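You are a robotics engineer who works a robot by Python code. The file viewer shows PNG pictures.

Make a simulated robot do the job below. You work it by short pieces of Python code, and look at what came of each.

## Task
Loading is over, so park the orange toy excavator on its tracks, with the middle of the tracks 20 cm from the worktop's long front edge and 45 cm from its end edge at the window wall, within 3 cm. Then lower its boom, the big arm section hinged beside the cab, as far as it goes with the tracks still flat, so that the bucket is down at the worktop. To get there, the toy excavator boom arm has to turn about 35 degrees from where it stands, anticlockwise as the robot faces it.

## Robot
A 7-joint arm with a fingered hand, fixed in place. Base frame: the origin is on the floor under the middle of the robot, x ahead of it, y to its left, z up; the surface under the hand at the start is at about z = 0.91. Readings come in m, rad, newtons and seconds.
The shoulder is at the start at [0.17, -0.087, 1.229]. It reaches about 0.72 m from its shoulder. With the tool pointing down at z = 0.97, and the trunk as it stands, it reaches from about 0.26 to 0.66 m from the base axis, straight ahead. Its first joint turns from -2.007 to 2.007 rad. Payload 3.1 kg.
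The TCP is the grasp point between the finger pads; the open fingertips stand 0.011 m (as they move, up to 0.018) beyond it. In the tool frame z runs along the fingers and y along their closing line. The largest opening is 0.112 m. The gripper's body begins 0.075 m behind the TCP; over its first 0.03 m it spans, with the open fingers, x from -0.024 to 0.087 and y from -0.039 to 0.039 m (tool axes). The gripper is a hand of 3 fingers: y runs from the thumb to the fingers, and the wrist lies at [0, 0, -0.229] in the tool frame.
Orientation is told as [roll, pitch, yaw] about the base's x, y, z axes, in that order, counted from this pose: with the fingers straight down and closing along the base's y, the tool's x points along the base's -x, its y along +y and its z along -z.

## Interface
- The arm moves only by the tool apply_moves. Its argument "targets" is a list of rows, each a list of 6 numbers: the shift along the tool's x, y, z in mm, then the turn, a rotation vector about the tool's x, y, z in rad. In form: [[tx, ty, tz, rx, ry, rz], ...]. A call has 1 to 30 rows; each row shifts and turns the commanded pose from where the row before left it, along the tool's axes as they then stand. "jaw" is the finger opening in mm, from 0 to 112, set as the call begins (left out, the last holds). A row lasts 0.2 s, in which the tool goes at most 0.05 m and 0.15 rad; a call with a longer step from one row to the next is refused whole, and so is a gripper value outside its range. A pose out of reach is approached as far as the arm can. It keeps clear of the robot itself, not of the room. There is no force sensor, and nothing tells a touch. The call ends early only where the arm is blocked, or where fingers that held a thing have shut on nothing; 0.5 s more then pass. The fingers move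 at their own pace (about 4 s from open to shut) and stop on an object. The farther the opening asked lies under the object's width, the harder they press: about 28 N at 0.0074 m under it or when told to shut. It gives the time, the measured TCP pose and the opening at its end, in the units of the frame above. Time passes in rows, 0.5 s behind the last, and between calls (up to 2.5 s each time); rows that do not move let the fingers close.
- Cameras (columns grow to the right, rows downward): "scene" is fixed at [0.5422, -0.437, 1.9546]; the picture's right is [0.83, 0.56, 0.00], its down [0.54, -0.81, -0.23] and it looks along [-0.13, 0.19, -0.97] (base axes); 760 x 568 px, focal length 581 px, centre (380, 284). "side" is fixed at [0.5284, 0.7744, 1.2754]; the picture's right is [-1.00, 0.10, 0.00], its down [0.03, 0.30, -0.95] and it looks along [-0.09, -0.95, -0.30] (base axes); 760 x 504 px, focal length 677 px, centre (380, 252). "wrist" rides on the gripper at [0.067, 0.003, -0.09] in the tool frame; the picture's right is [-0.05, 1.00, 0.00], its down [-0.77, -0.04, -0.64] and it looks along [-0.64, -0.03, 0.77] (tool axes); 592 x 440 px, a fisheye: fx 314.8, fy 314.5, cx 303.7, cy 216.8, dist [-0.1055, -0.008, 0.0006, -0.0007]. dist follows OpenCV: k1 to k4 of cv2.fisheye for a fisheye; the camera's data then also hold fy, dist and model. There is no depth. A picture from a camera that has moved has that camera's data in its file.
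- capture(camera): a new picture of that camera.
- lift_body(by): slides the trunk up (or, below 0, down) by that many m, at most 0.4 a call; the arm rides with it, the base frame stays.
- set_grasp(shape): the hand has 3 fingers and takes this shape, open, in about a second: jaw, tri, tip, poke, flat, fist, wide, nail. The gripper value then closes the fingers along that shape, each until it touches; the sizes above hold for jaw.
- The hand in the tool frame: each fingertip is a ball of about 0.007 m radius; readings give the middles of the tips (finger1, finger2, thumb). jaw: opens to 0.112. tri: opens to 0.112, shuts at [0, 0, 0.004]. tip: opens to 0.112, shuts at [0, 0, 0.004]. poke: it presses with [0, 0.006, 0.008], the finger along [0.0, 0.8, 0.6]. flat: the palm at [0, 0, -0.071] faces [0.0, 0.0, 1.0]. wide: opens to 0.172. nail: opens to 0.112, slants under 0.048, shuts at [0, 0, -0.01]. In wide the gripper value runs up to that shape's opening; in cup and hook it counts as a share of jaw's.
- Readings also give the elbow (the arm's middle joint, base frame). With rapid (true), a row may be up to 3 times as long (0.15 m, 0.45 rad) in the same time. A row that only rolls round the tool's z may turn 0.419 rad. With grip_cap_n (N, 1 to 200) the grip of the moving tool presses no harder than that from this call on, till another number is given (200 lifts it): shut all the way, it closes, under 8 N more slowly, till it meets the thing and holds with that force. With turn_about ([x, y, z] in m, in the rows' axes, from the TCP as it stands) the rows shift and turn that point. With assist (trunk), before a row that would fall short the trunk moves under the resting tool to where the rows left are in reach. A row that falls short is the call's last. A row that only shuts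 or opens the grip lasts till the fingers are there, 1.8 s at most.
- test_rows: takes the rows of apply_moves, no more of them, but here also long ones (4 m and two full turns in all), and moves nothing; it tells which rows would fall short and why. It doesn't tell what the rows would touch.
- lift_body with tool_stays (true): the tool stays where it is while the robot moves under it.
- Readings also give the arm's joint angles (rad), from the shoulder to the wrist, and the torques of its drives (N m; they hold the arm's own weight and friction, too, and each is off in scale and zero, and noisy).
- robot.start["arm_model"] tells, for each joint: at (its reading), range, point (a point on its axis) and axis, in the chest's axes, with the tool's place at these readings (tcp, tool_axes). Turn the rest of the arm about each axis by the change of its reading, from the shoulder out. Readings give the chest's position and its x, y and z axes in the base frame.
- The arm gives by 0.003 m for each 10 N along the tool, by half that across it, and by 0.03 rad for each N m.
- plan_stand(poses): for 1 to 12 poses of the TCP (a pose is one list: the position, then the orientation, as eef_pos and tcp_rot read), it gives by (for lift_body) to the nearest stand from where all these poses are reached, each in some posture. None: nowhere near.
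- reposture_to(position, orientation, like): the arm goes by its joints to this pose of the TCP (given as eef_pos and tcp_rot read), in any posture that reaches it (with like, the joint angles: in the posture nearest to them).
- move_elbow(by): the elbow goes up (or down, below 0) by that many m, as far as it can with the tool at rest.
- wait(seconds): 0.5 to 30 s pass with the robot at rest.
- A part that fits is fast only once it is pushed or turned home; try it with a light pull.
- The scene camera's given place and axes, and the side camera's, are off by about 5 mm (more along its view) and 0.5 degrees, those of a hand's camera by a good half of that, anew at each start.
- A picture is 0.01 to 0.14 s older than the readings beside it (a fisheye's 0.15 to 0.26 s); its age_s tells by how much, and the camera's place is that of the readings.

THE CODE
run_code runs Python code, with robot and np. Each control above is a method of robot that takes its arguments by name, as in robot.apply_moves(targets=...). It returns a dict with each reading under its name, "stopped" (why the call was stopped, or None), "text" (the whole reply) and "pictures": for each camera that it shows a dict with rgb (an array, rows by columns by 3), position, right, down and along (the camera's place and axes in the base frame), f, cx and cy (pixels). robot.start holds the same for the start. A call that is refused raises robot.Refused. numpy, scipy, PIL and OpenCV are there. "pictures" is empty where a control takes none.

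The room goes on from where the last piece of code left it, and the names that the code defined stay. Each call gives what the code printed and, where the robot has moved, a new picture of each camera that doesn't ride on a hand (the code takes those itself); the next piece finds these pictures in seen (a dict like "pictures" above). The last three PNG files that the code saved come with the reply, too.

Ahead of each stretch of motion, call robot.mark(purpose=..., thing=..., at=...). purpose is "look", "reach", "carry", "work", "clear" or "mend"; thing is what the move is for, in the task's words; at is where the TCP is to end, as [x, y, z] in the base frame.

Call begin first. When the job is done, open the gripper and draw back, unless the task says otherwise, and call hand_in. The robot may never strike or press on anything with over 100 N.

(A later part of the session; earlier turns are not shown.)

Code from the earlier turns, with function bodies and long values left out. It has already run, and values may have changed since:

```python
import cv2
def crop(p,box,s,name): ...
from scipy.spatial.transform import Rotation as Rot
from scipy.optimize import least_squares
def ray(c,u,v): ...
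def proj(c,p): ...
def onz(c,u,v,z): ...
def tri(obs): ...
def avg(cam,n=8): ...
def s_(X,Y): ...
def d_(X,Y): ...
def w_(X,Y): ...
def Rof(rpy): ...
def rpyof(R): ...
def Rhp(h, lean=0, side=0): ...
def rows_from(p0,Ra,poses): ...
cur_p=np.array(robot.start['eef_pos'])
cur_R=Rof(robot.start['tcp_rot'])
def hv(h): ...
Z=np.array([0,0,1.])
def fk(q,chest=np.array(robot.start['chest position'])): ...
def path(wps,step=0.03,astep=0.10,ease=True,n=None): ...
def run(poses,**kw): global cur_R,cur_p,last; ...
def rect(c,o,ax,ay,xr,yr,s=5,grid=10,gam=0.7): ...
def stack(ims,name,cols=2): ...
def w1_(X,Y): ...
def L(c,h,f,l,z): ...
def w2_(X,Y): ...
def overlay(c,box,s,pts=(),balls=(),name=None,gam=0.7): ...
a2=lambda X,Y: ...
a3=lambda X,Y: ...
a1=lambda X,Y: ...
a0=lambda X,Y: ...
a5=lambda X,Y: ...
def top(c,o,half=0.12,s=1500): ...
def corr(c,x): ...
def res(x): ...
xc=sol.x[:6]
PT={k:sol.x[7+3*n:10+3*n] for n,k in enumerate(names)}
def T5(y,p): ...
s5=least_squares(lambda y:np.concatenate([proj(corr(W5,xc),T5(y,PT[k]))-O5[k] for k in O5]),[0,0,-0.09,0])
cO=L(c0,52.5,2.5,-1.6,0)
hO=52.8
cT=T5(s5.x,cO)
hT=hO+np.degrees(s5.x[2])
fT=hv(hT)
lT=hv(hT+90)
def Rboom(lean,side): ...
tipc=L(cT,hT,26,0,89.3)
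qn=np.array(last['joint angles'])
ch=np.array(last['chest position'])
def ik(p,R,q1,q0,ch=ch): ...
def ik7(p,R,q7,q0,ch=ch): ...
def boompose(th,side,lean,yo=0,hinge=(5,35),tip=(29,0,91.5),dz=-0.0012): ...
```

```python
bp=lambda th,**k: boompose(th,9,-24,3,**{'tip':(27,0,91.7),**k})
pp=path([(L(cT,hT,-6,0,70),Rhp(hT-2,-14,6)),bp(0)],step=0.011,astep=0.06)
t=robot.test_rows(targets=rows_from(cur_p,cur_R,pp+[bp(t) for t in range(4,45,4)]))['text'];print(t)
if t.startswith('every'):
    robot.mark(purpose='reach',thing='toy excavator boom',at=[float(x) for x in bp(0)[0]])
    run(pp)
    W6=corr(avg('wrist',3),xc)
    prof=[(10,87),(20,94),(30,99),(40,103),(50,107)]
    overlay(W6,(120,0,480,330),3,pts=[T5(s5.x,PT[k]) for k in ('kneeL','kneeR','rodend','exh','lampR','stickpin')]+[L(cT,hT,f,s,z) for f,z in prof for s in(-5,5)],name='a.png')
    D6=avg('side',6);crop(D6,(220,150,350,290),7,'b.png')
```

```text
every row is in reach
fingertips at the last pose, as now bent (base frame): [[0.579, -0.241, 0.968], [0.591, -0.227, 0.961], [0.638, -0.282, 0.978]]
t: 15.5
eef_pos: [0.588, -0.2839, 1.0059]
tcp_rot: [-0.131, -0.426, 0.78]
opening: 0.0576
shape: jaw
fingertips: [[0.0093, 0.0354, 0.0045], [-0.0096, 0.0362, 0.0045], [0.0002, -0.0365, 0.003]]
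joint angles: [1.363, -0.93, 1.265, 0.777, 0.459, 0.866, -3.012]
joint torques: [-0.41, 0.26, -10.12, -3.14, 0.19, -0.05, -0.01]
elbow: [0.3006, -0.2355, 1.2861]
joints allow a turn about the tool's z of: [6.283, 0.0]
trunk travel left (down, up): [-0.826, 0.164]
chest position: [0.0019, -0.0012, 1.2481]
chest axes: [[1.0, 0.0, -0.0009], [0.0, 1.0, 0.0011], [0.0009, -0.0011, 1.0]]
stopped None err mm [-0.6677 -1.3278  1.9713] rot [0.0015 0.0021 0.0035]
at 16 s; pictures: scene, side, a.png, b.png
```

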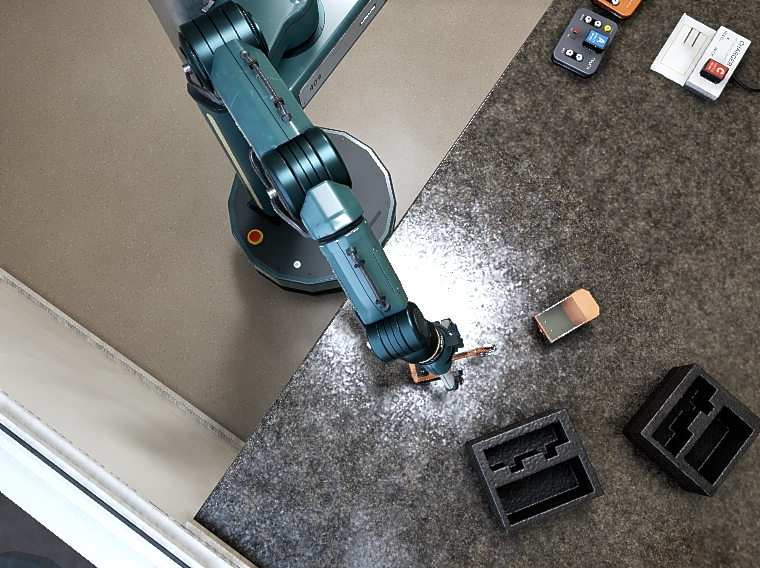

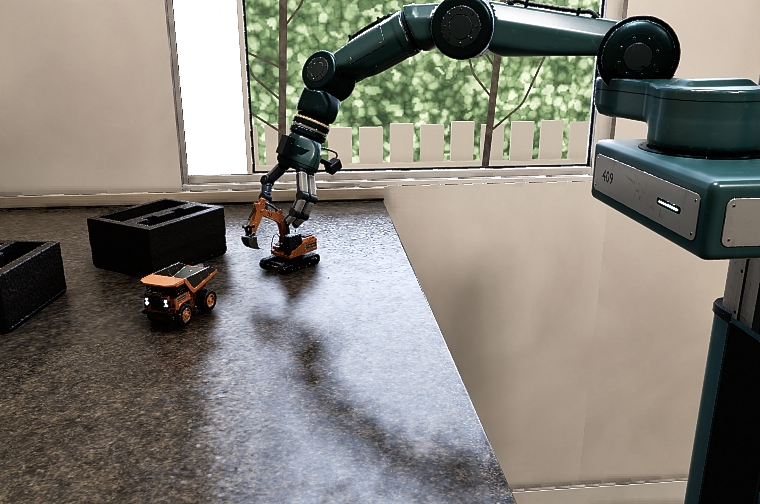

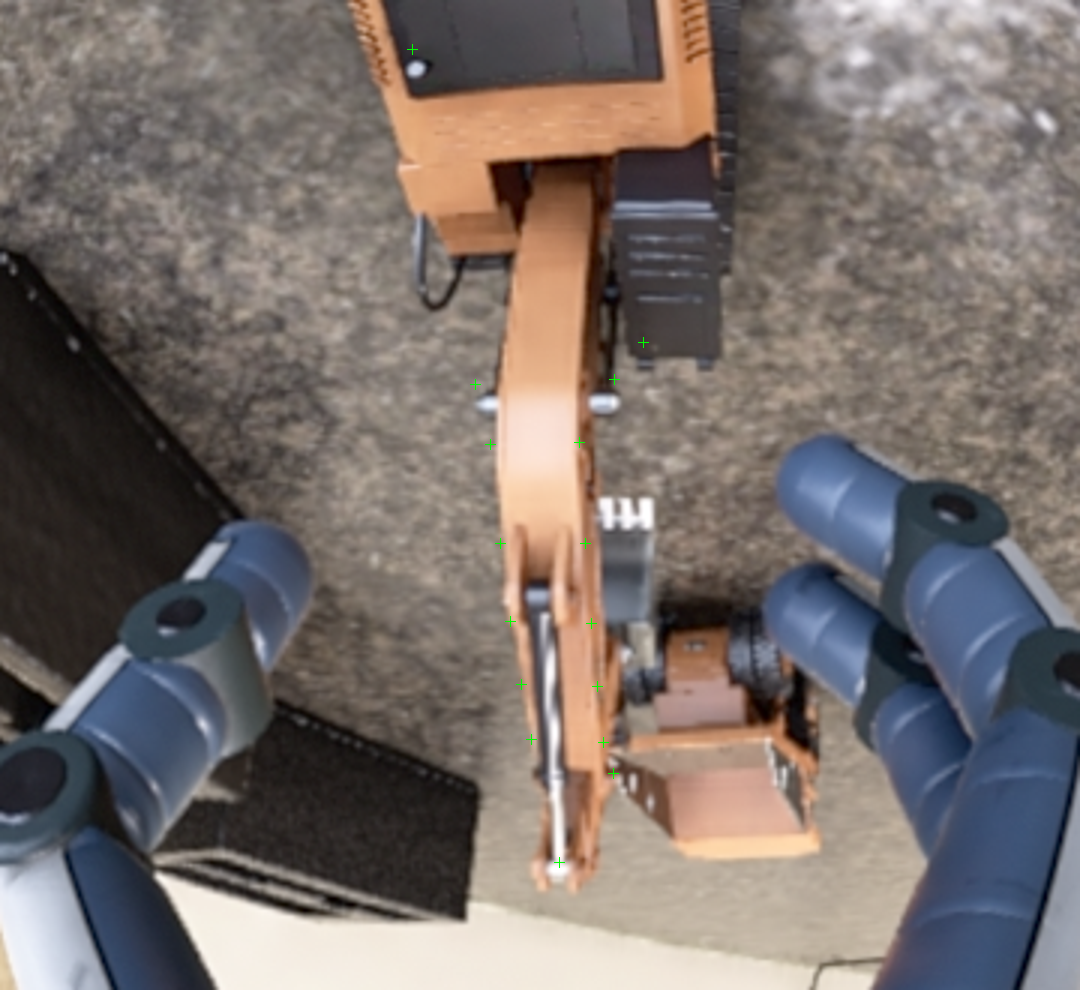

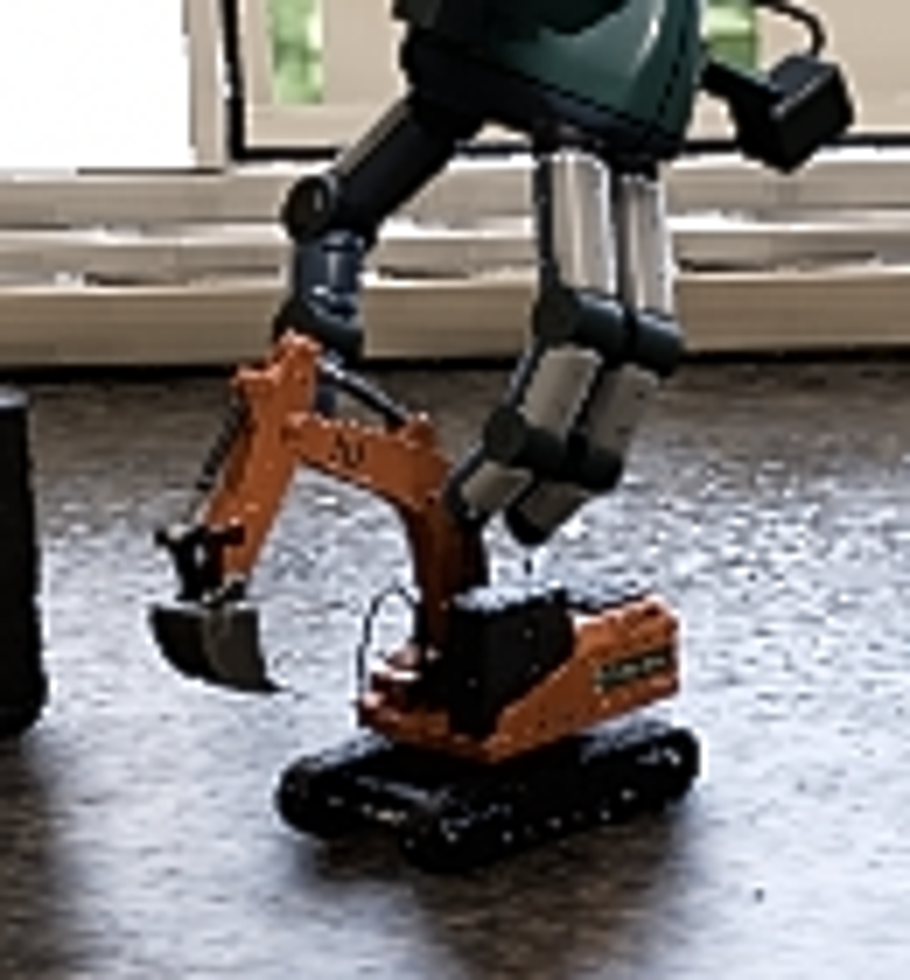

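```python
MO=np.stack([hv(hO),hv(hO+90),Z],1);MT=np.stack([fT,lT,Z],1)
LP={k:MO.T@(p-cO) for k,p in PT.items()}
a6=lambda X,Y:(120+X/3,Y/3)
O6={'exh':a6(416,69),'hoodFL':a6(662,78),'hoodFR':a6(411,98),'kneeL':a6(619,402),'kneeR':a6(477,404),'lampR':a6(646,365),'rodend':a6(560,868)}
def pnp(c,O,rs=0.008):
    def r(y): return np.concatenate([(proj(c,cT+MT@(y[:3]+Rot.from_rotvec(y[3:]).as_matrix()@LP[k]))-O[k])/0.8 for k in O]+[y[3:]/rs])
    s=least_squares(r,np.zeros(6),x_scale=0.001);return s.x,s.fun
for rs in (0.003,0.02):
    y,e=pnp(W6,O6,rs);print(y,e)
    pm=np.array(last['eef_pos']);Rm=Rof(last['tcp_rot'])
    for t in ([0.01,0.012,0.0042],[-0.0097,0.012,0.0042],[0,-0.012,0.003]):
        print(Rot.from_rotvec(y[3:]).as_matrix().T@(MT.T@(pm+Rm@t-cT)-y[:3])*1000)
```

```text
[ 0.003   0.      0.0004  0.001   0.0009 -0.0009] [ 0.4684  0.7519 -0.4782 -0.1888  0.7326  0.55   -1.2306 -0.694   1.1059
  0.1264 -0.6992 -1.867   0.269   1.7193  0.3444  0.2922 -0.2997]
[14.8297 11.9795 86.1284]
[32.7362 11.0273 94.2857]
[ 20.8656 -12.0078  94.229 ]
[ 0.0021  0.0004  0.0008  0.0051  0.0124 -0.0023] [ 0.3032  0.7115  0.0244 -0.2347  0.6316  0.2472 -1.225  -0.1139  1.0407
  0.4292 -0.5399 -2.0926 -0.1228  1.1812  0.2543  0.6207 -0.1152]
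[14.7633 12.0006 85.9157]
[32.5757 11.1071 94.2828]
[ 20.7385 -11.9451  94.1826]
at 16 s; pictures: none, as the robot has not moved
```

```python
off=0.0037*fT-0.0015*Z
robot.mark(purpose='reach',thing='toy excavator boom',at=[float(x) for x in cur_p+off])
run([(cur_p+off*0.5,cur_R),(cur_p+off,cur_R),(cur_p+off,cur_R)],jaw=20)
W7=corr(avg('wrist',3),xc)
def track(A,B,O,h=7,r=25):
    a=cv2.resize(A['rgb'],None,fx=3,fy=3,interpolation=cv2.INTER_CUBIC);b=cv2.resize(B['rgb'],None,fx=3,fy=3,interpolation=cv2.INTER_CUBIC)
    pad=3*(h+r);a=cv2.copyMakeBorder(a,pad,pad,pad,pad,0);b=cv2.copyMakeBorder(b,pad,pad,pad,pad,0);o={}
    for k,(u,v) in O.items():
        x,y=int(round(u*3))+pad,int(round(v*3))+pad
        m=cv2.matchTemplate(b[y-pad:y+pad+1,x-pad:x+pad+1],a[y-3*h:y+3*h+1,x-3*h:x+3*h+1],cv2.TM_CCOEFF_NORMED);_,s,_,(bx,by)=cv2.minMaxLoc(m)
        if s>0.75:o[k]=(u+bx/3-r,v+by/3-r)
    return o
O7=track(W6,W7,O6);print(O7.keys())
y7,e=pnp(W7,O7);print(y7,e)
pm=np.array(last['eef_pos']);Rm=Rof(last['tcp_rot'])
for t in ([0.01,0.012,0.0042],[-0.0097,0.012,0.0042],[0,-0.012,0.003],*last['fingertips']):
    print(Rot.from_rotvec(y7[3:]).as_matrix().T@(MT.T@(pm+Rm@t-cT)-y7[:3])*1000)
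overlay(W7,(120,0,480,330),3,name='a.png')
D7=avg('side',6);crop(D7,(220,150,350,290),7,'b.png')
```

```text
t: 16.6
eef_pos: [0.5904, -0.2808, 1.0031]
tcp_rot: [-0.129, -0.426, 0.78]
opening: 0.0247
shape: jaw
fingertips: [[0.0103, 0.0182, 0.0038], [-0.0103, 0.019, 0.0043], [0.0, -0.0172, 0.002]]
joint angles: [1.351, -0.925, 1.272, 0.771, 0.459, 0.862, -3.009]
joint torques: [-0.1, 0.06, -10.29, -3.04, 0.17, -0.16, 0.03]
elbow: [0.3039, -0.2341, 1.2845]
joints allow a turn about the tool's z of: [6.283, 0.0]
trunk travel left (down, up): [-0.826, 0.164]
chest position: [0.0023, -0.0011, 1.2482]
chest axes: [[1.0, 0.0, -0.0012], [0.0, 1.0, 0.0011], [0.0012, -0.0011, 1.0]]
stopped None err mm [-0.7525 -0.9693  0.6713] rot [0.0028 0.0034 0.0043]
dict_keys(['exh', 'hoodFL', 'hoodFR', 'kneeL', 'kneeR', 'lampR', 'rodend'])
[ 0.0028 -0.0006 -0.      0.0018  0.0053 -0.0022] [ 0.3785  0.7663 -0.2344 -0.2338  0.9031  0.4483 -1.2951 -0.3121  1.0374
  0.2644 -0.5634 -2.1715 -0.0507  1.542   0.2293  0.661  -0.2743]
[18.5646 13.0128 83.8833]
[36.4362 12.0904 92.1203]
[ 24.6151 -10.9698  91.9867]
[18.7839 19.209  83.384 ]
[37.7599 18.9585 91.4523]
[ 23.659  -15.9525  93.503 ]
at 17 s; pictures: scene, side, a.png, b.png
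```

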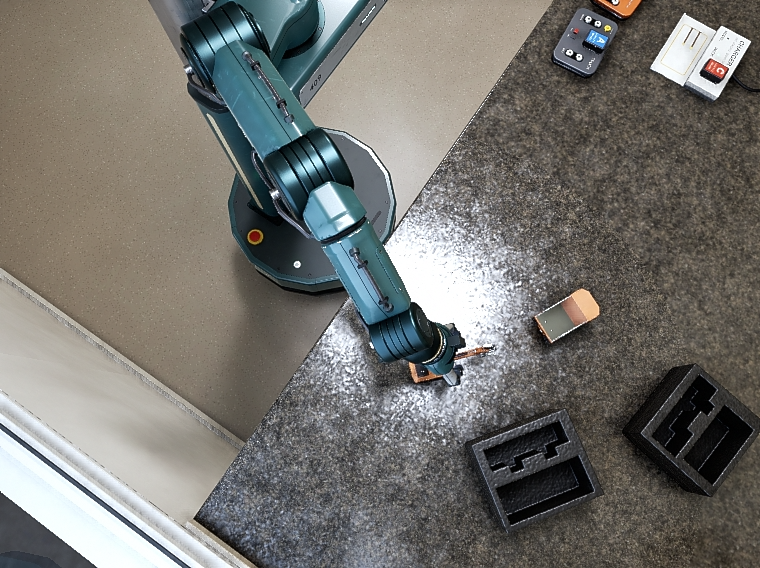

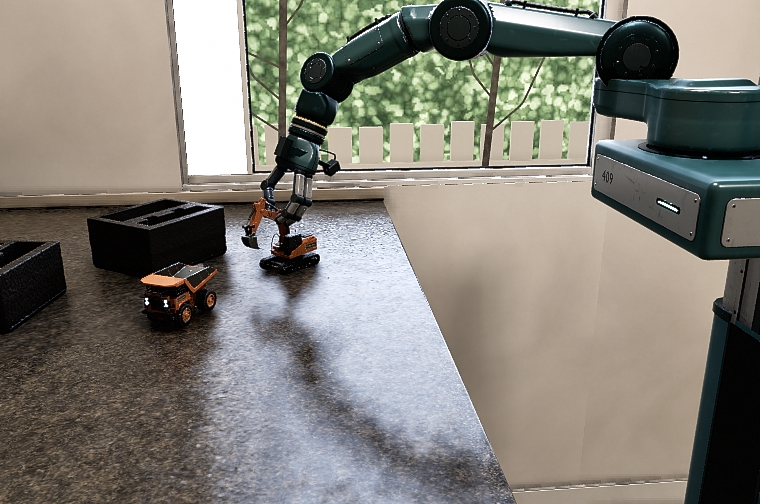

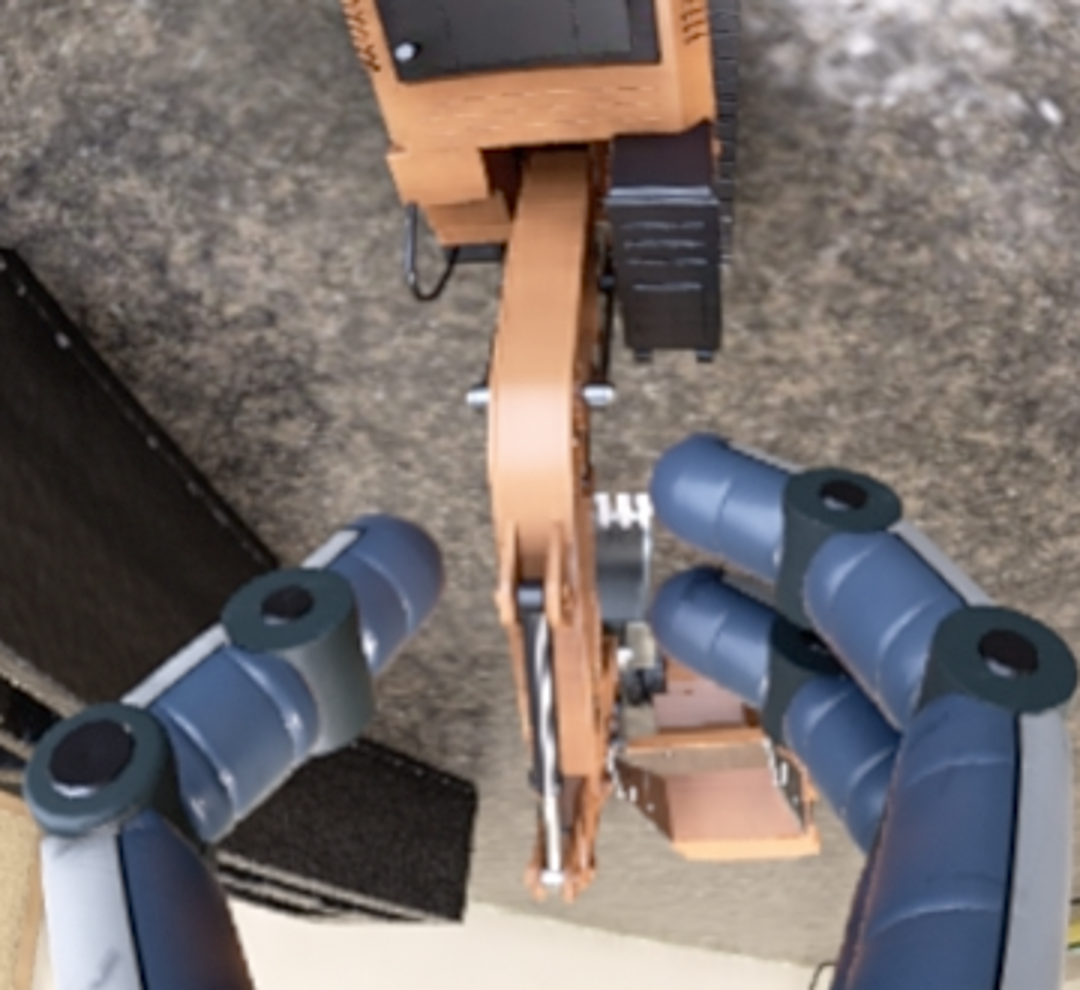

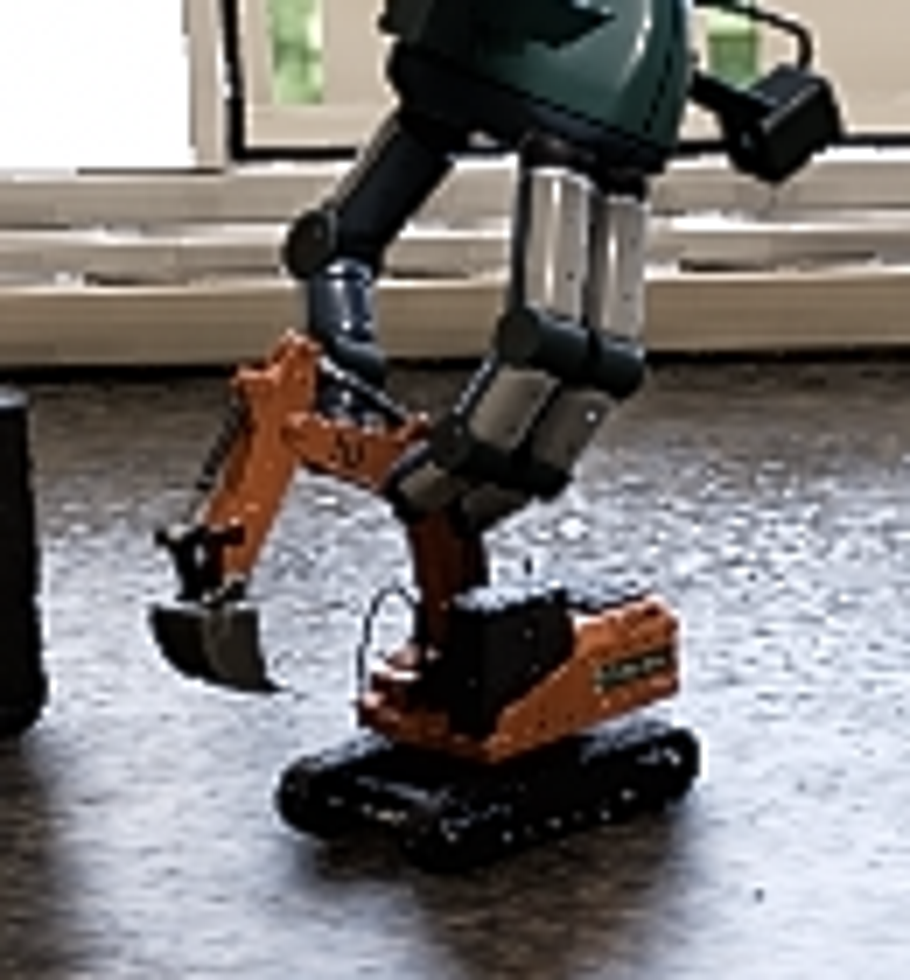

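```python
run([(cur_p-0.0008*lT+0.0007*Z,cur_R)]*3,jaw=0,grip_cap_n=14)
W8=corr(avg('wrist',3),xc)
O8=track(W7,W8,O7);print(O8.keys())
y8,e=pnp(W8,O8,0.03);print(y8,e)
pm=np.array(last['eef_pos']);Rm=Rof(last['tcp_rot'])
for t in last['fingertips']:
    print(Rot.from_rotvec(y8[3:]).as_matrix().T@(MT.T@(pm+Rm@t-cT)-y8[:3])*1000)
overlay(W8,(120,0,480,330),3,name='a.png')
D8=avg('side',6);crop(D8,(220,150,350,290),7,'b.png')
```

```text
t: 17.7
eef_pos: [0.5918, -0.2803, 1.0051]
tcp_rot: [-0.129, -0.426, 0.78]
opening: 0.0036
shape: jaw
fingertips: [[0.0104, 0.0106, 0.0052], [-0.0098, 0.0104, 0.0049], [0.0, -0.0089, 0.0042]]
joint angles: [1.347, -0.92, 1.271, 0.77, 0.457, 0.866, -3.009]
joint torques: [-0.18, 0.08, -9.72, -3.0, 0.08, -0.06, 0.05]
elbow: [0.3037, -0.2347, 1.2862]
joints allow a turn about the tool's z of: [6.283, 0.0]
trunk travel left (down, up): [-0.826, 0.164]
chest position: [0.0022, -0.0011, 1.2482]
chest axes: [[1.0, 0.0, -0.0011], [0.0, 1.0, 0.0011], [0.0011, -0.0011, 1.0]]
stopped None err mm [0.0548 0.068  1.9713] rot [0.0028 0.0034 0.0043]
dict_keys(['exh', 'hoodFL', 'hoodFR', 'kneeL', 'kneeR', 'lampR', 'rodend'])
[ 0.0018  0.0014 -0.0017  0.0136  0.011  -0.0404] [ 0.1418  0.8501  0.0819 -0.1134  0.5517  0.3574 -0.9795 -0.0617  0.4981
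  0.2717 -0.0243 -2.247  -0.0773  1.0943  0.4528  0.3651 -1.3475]
[19.9169 10.5567 86.6231]
[38.0757 10.2574 95.4739]
[27.5845 -8.6611 94.452 ]
at 18 s; pictures: scene, side, a.png, b.png
```

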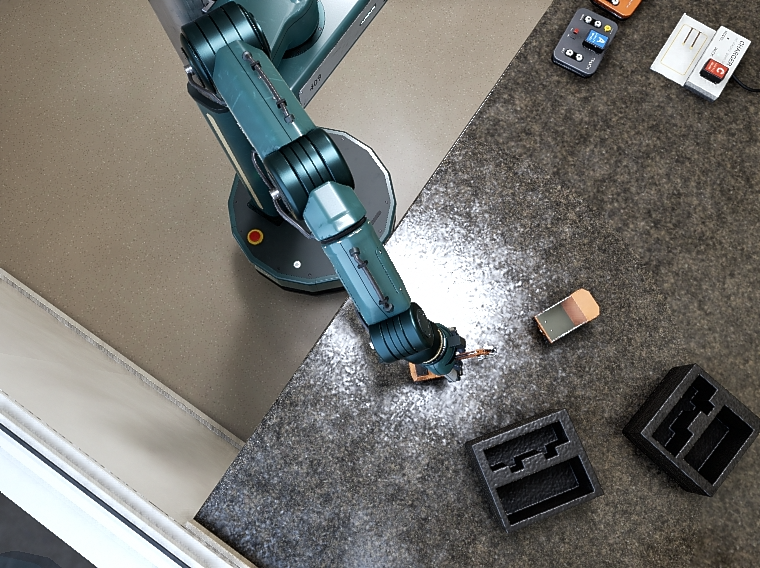

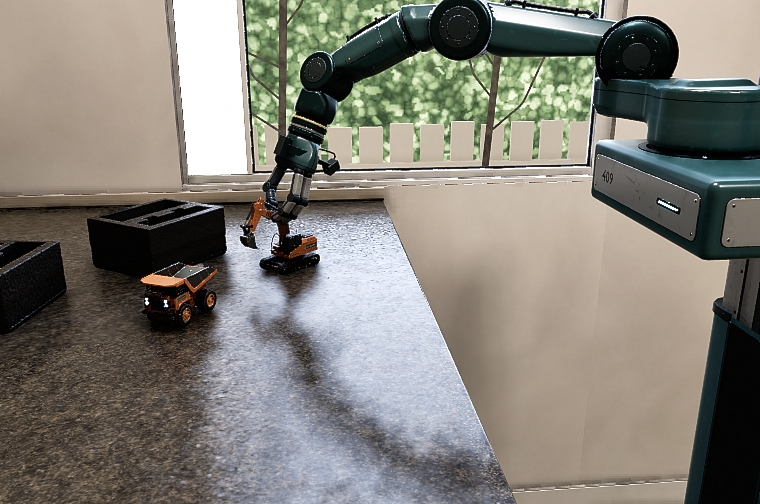

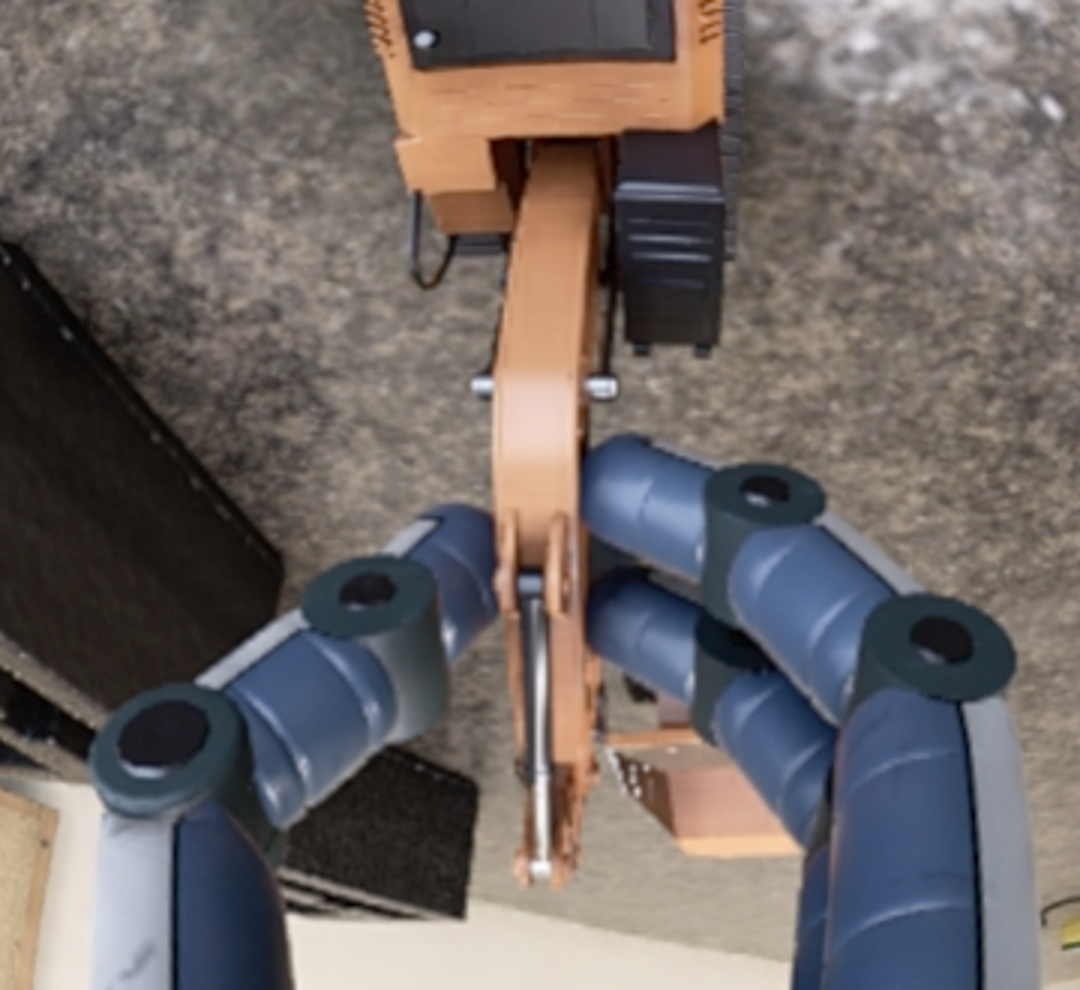

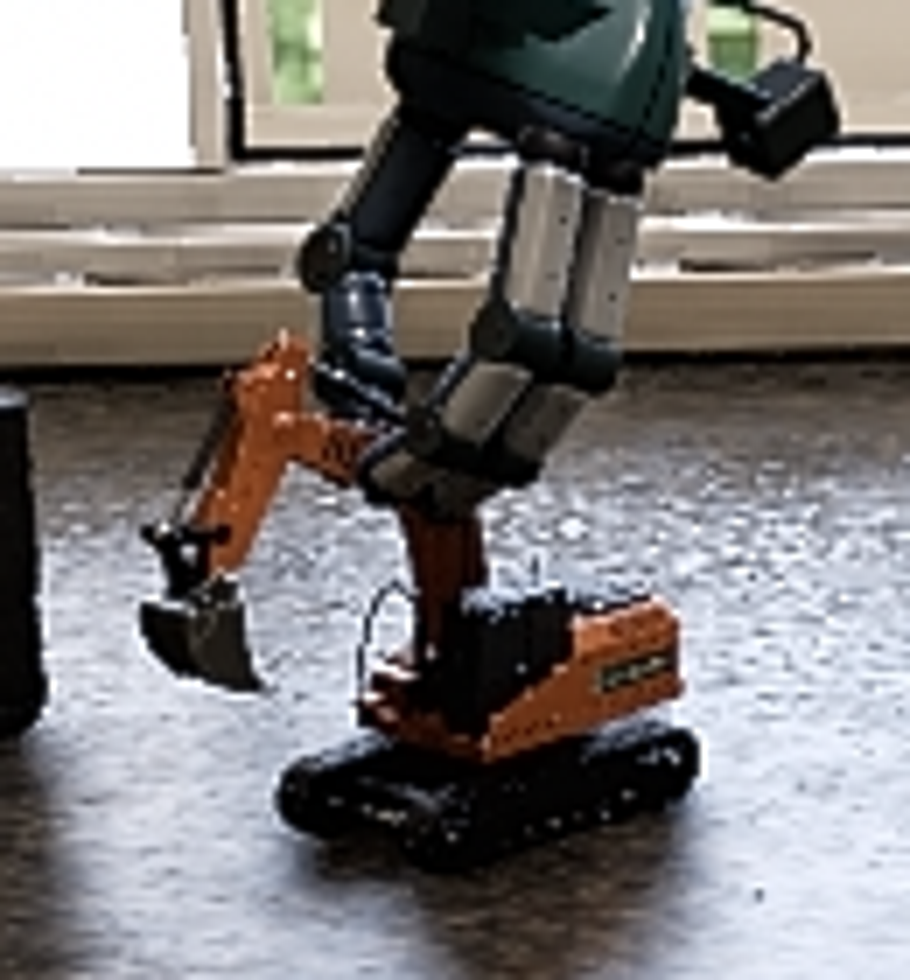

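```python
hB=hT-2.5;fB=hv(hB);lB=hv(hB+90)
cB=cT+MT@np.array([0.0025,0.0005,0])
pG,RG=cur_p.copy(),cur_R.copy()
def arc(th,hinge=(5,35),p=None,R=None):
    p=pG if p is None else p;R=RG if R is None else R
    H=L(cB,hB,hinge[0],0,hinge[1]);Q=Rot.from_rotvec(lB*np.radians(th)).as_matrix()
    return H+Q@(p-H),Q@R
print(robot.test_rows(targets=rows_from(cur_p,cur_R,[arc(t) for t in range(2,44,2)]))['text'])
robot.mark(purpose='work',thing='toy excavator boom',at=[float(x) for x in arc(35)[0]])
run([arc(t) for t in (1,2.5,4.2,6,7.7,9)])
W9=corr(avg('wrist',3),xc)
overlay(W9,(120,0,480,330),3,name='a.png')
D9=avg('side',6);crop(D9,(220,150,350,290),7,'b.png')
```

```text
every row is in reach
fingertips at the last pose, as now bent (base frame): [[0.599, -0.259, 0.973], [0.613, -0.245, 0.967], [0.621, -0.265, 0.974]]
t: 19.5
eef_pos: [0.5975, -0.2755, 1.0012]
tcp_rot: [-0.135, -0.268, 0.778]
opening: 0.006
shape: jaw
fingertips: [[0.0101, 0.0096, 0.0042], [-0.0099, 0.0093, 0.0051], [-0.0003, -0.0078, 0.0024]]
joint angles: [1.215, -0.848, 1.253, 0.77, 0.237, 0.894, -2.826]
joint torques: [0.53, -0.29, -10.92, -2.99, 0.03, -0.31, 0.0]
elbow: [0.327, -0.2136, 1.2905]
joints allow a turn about the tool's z of: [6.109, -0.175]
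trunk travel left (down, up): [-0.826, 0.164]
chest position: [0.0019, -0.0011, 1.2476]
chest axes: [[1.0, 0.0, -0.0014], [0.0, 1.0, 0.0009], [0.0014, -0.0009, 1.0]]
stopped None err mm [-0.4524 -1.4071  2.1782] rot [-0.0004  0.0016 -0.0002]
at 19 s; pictures: scene, side, a.png, b.png
```

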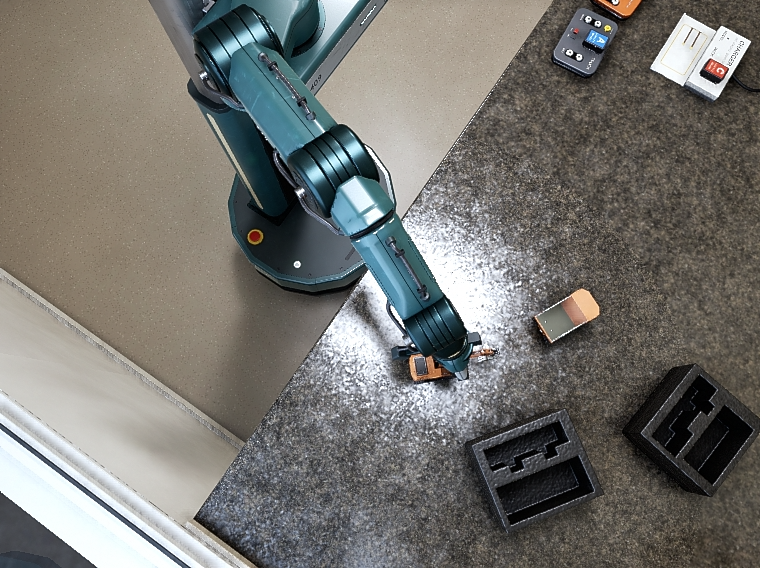

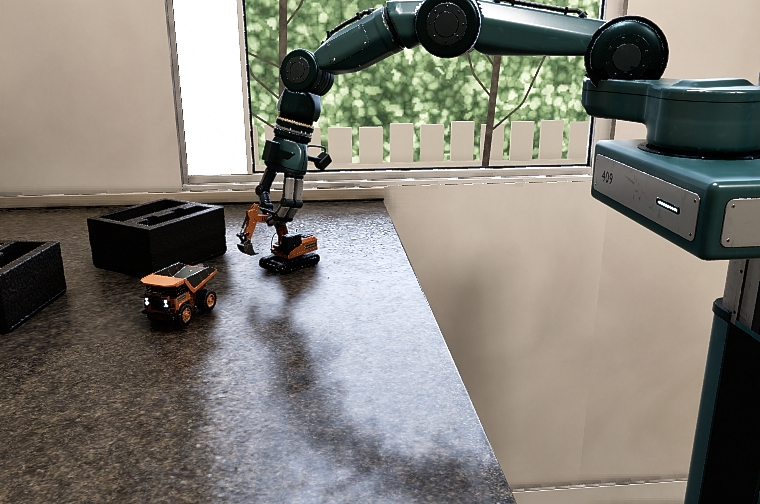

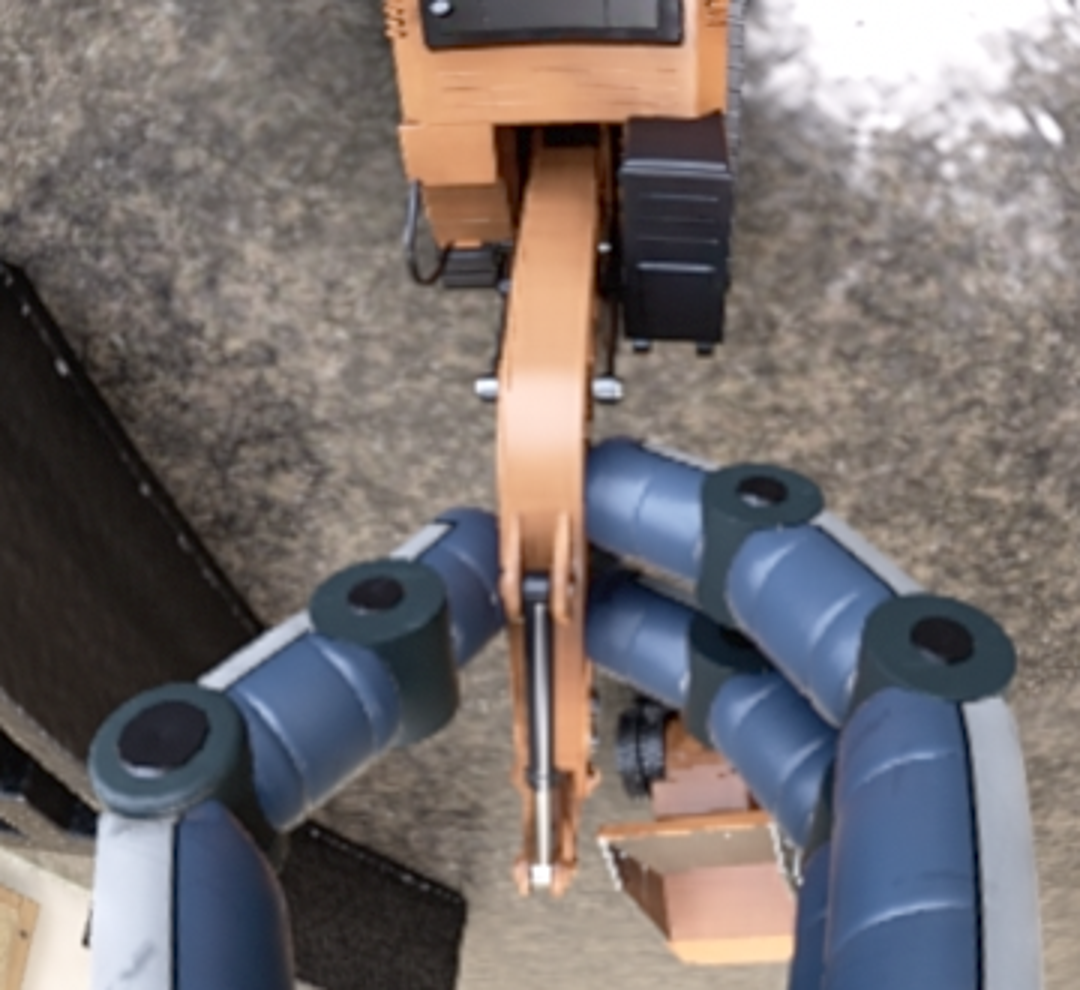

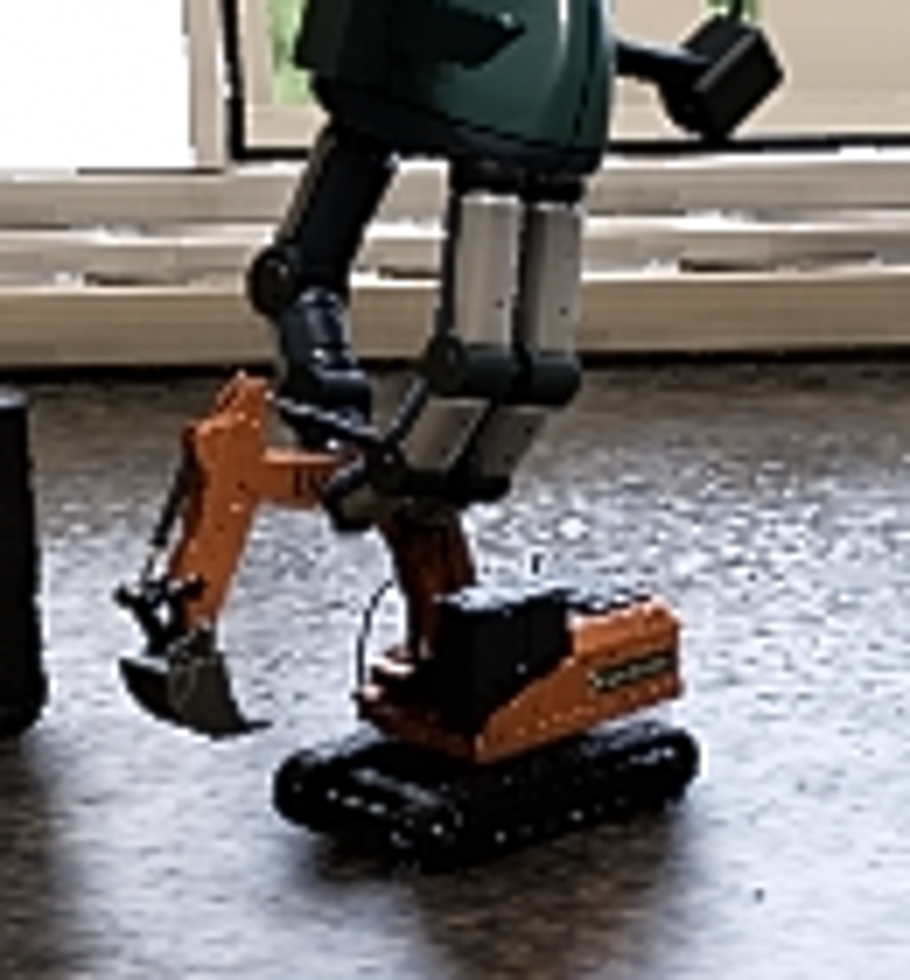

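```python
run([arc(t) for t in (10.2,12,14,16,18,20,22,24,26,27.7,29,30)])
W10=corr(avg('wrist',3),xc)
overlay(W10,(120,0,480,330),3,name='a.png')
D10=avg('side',8);crop(D10,(220,190,330,290),9,'b.png')
S10=avg('scene',4);crop(S10,(395,320,515,405),8,'c.png')
```

```text
t: 22.6
eef_pos: [0.6102, -0.2627, 0.9866]
tcp_rot: [-0.137, 0.095, 0.783]
opening: 0.0056
shape: jaw
fingertips: [[0.0101, 0.0096, 0.0042], [-0.0099, 0.0092, 0.0036], [-0.0003, -0.0078, 0.0024]]
joint angles: [0.799, -0.527, 1.353, 0.597, -0.166, 1.124, -2.564]
joint torques: [0.12, 0.17, -10.32, -3.02, -0.2, -0.05, 0.02]
elbow: [0.386, -0.1656, 1.2671]
joints allow a turn about the tool's z of: [5.585, -0.349]
trunk travel left (down, up): [-0.826, 0.164]
chest position: [0.0016, -0.0007, 1.248]
chest axes: [[1.0, 0.0, -0.002], [0.0, 1.0, 0.0005], [0.002, -0.0005, 1.0]]
stopped None err mm [ 0.0578 -0.9302  2.0984] rot [0.0039 0.0009 0.0039]
at 23 s; pictures: scene, side, a.png, b.png, c.png
```

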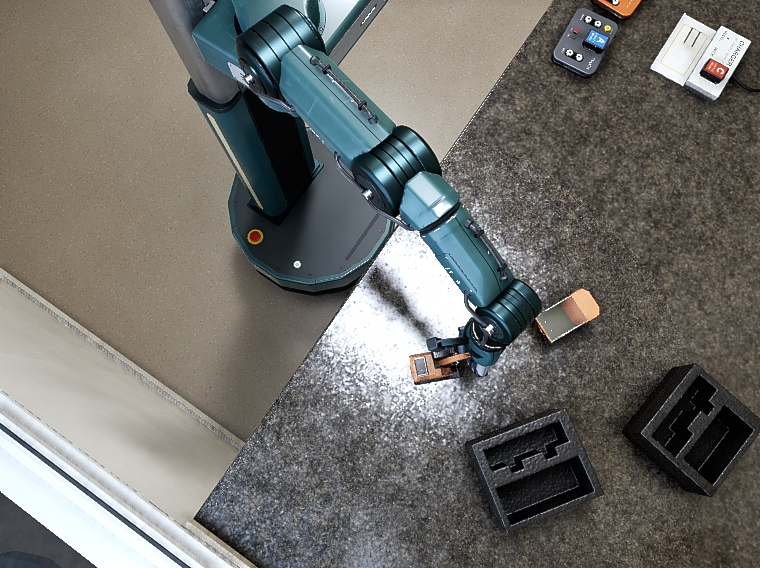

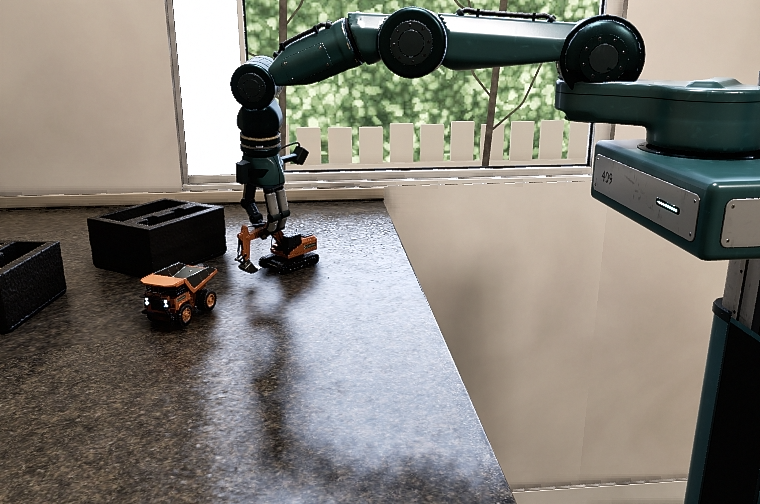

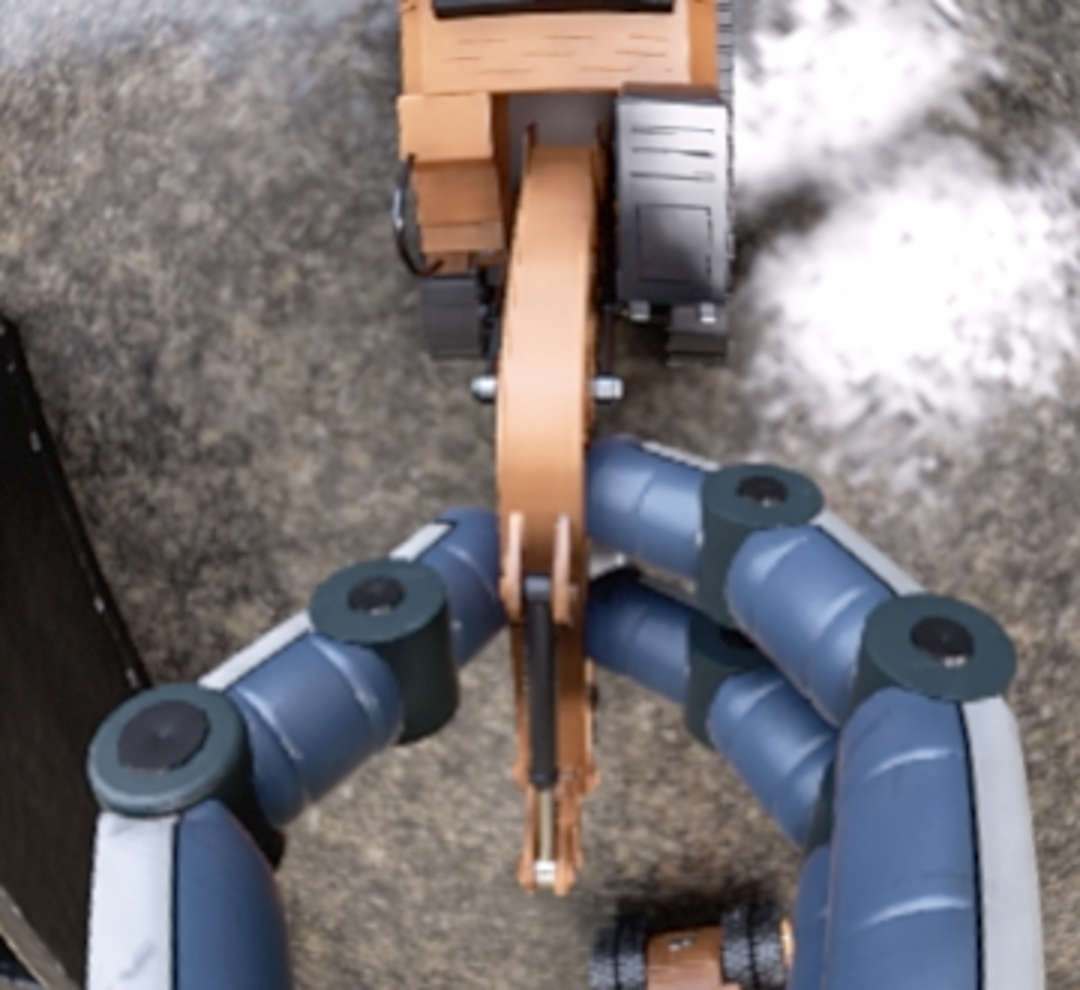

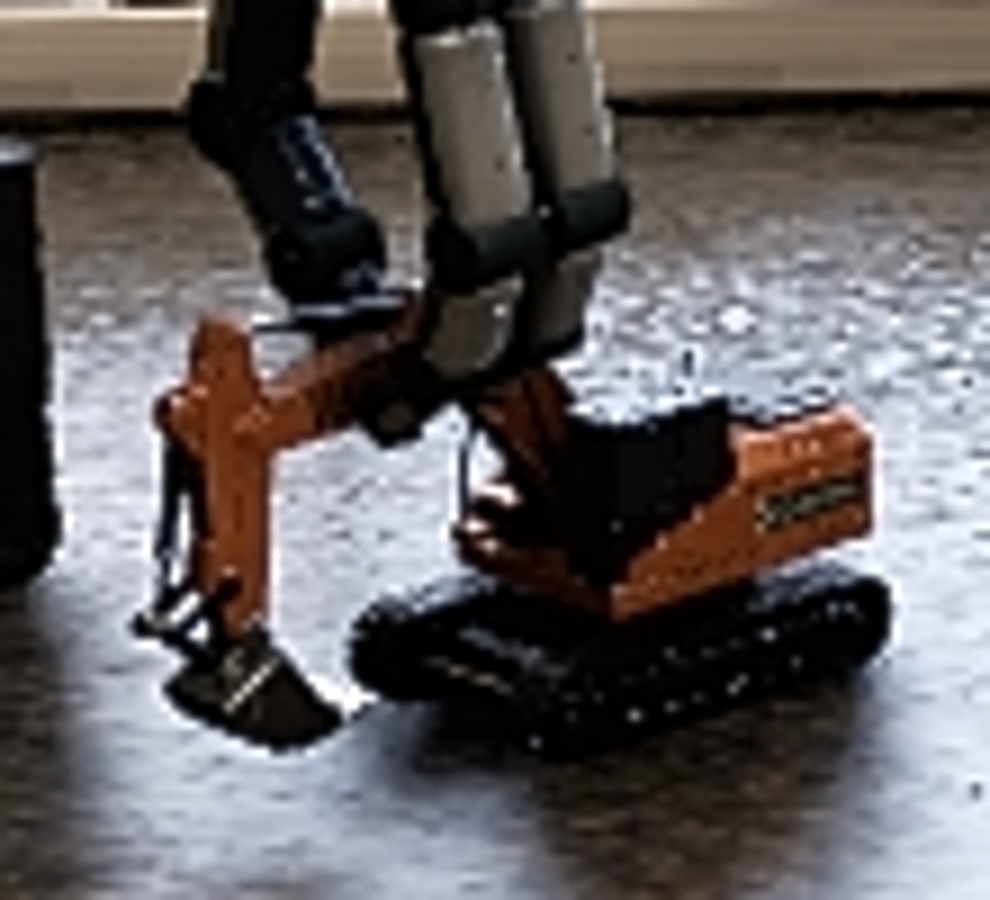

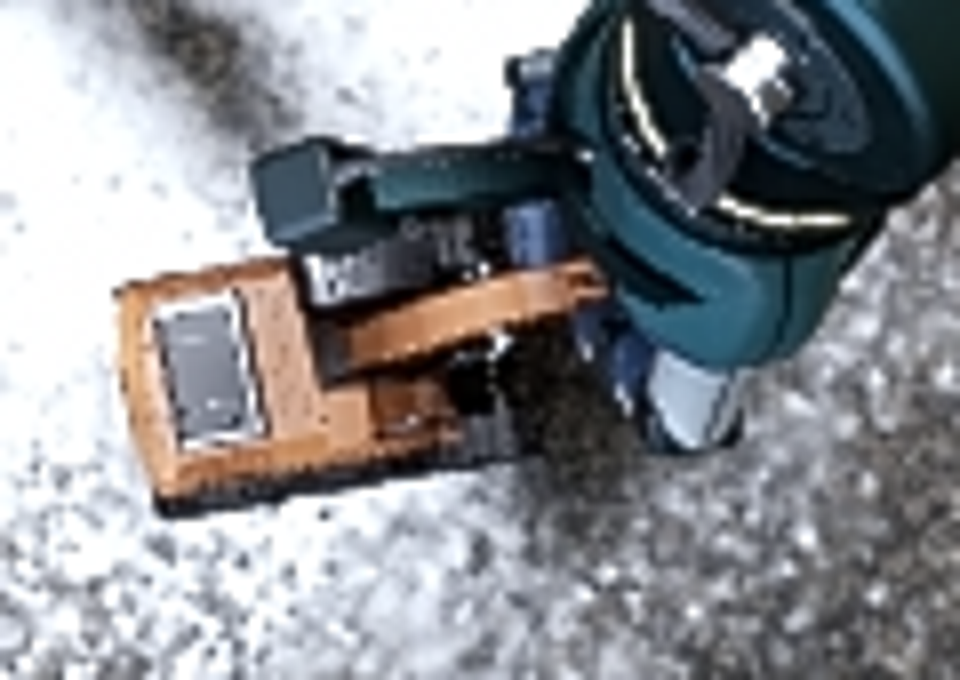

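```python
def sidec(D):
    D=dict(D);D['cx']=D['cx']-1.6;D['cy']=D['cy']+0.8;return D
def sideview(Ds,name):
    stack([rect(sidec(D),cB+l*lB,fB,Z,(-55,110),(-25,75),4,gam=0.6) for D in Ds for l in (0.0085,0.025)],name)
sideview([D8,D9,D10],'a.png')
```

```text
at 23 s; pictures: a.png
```

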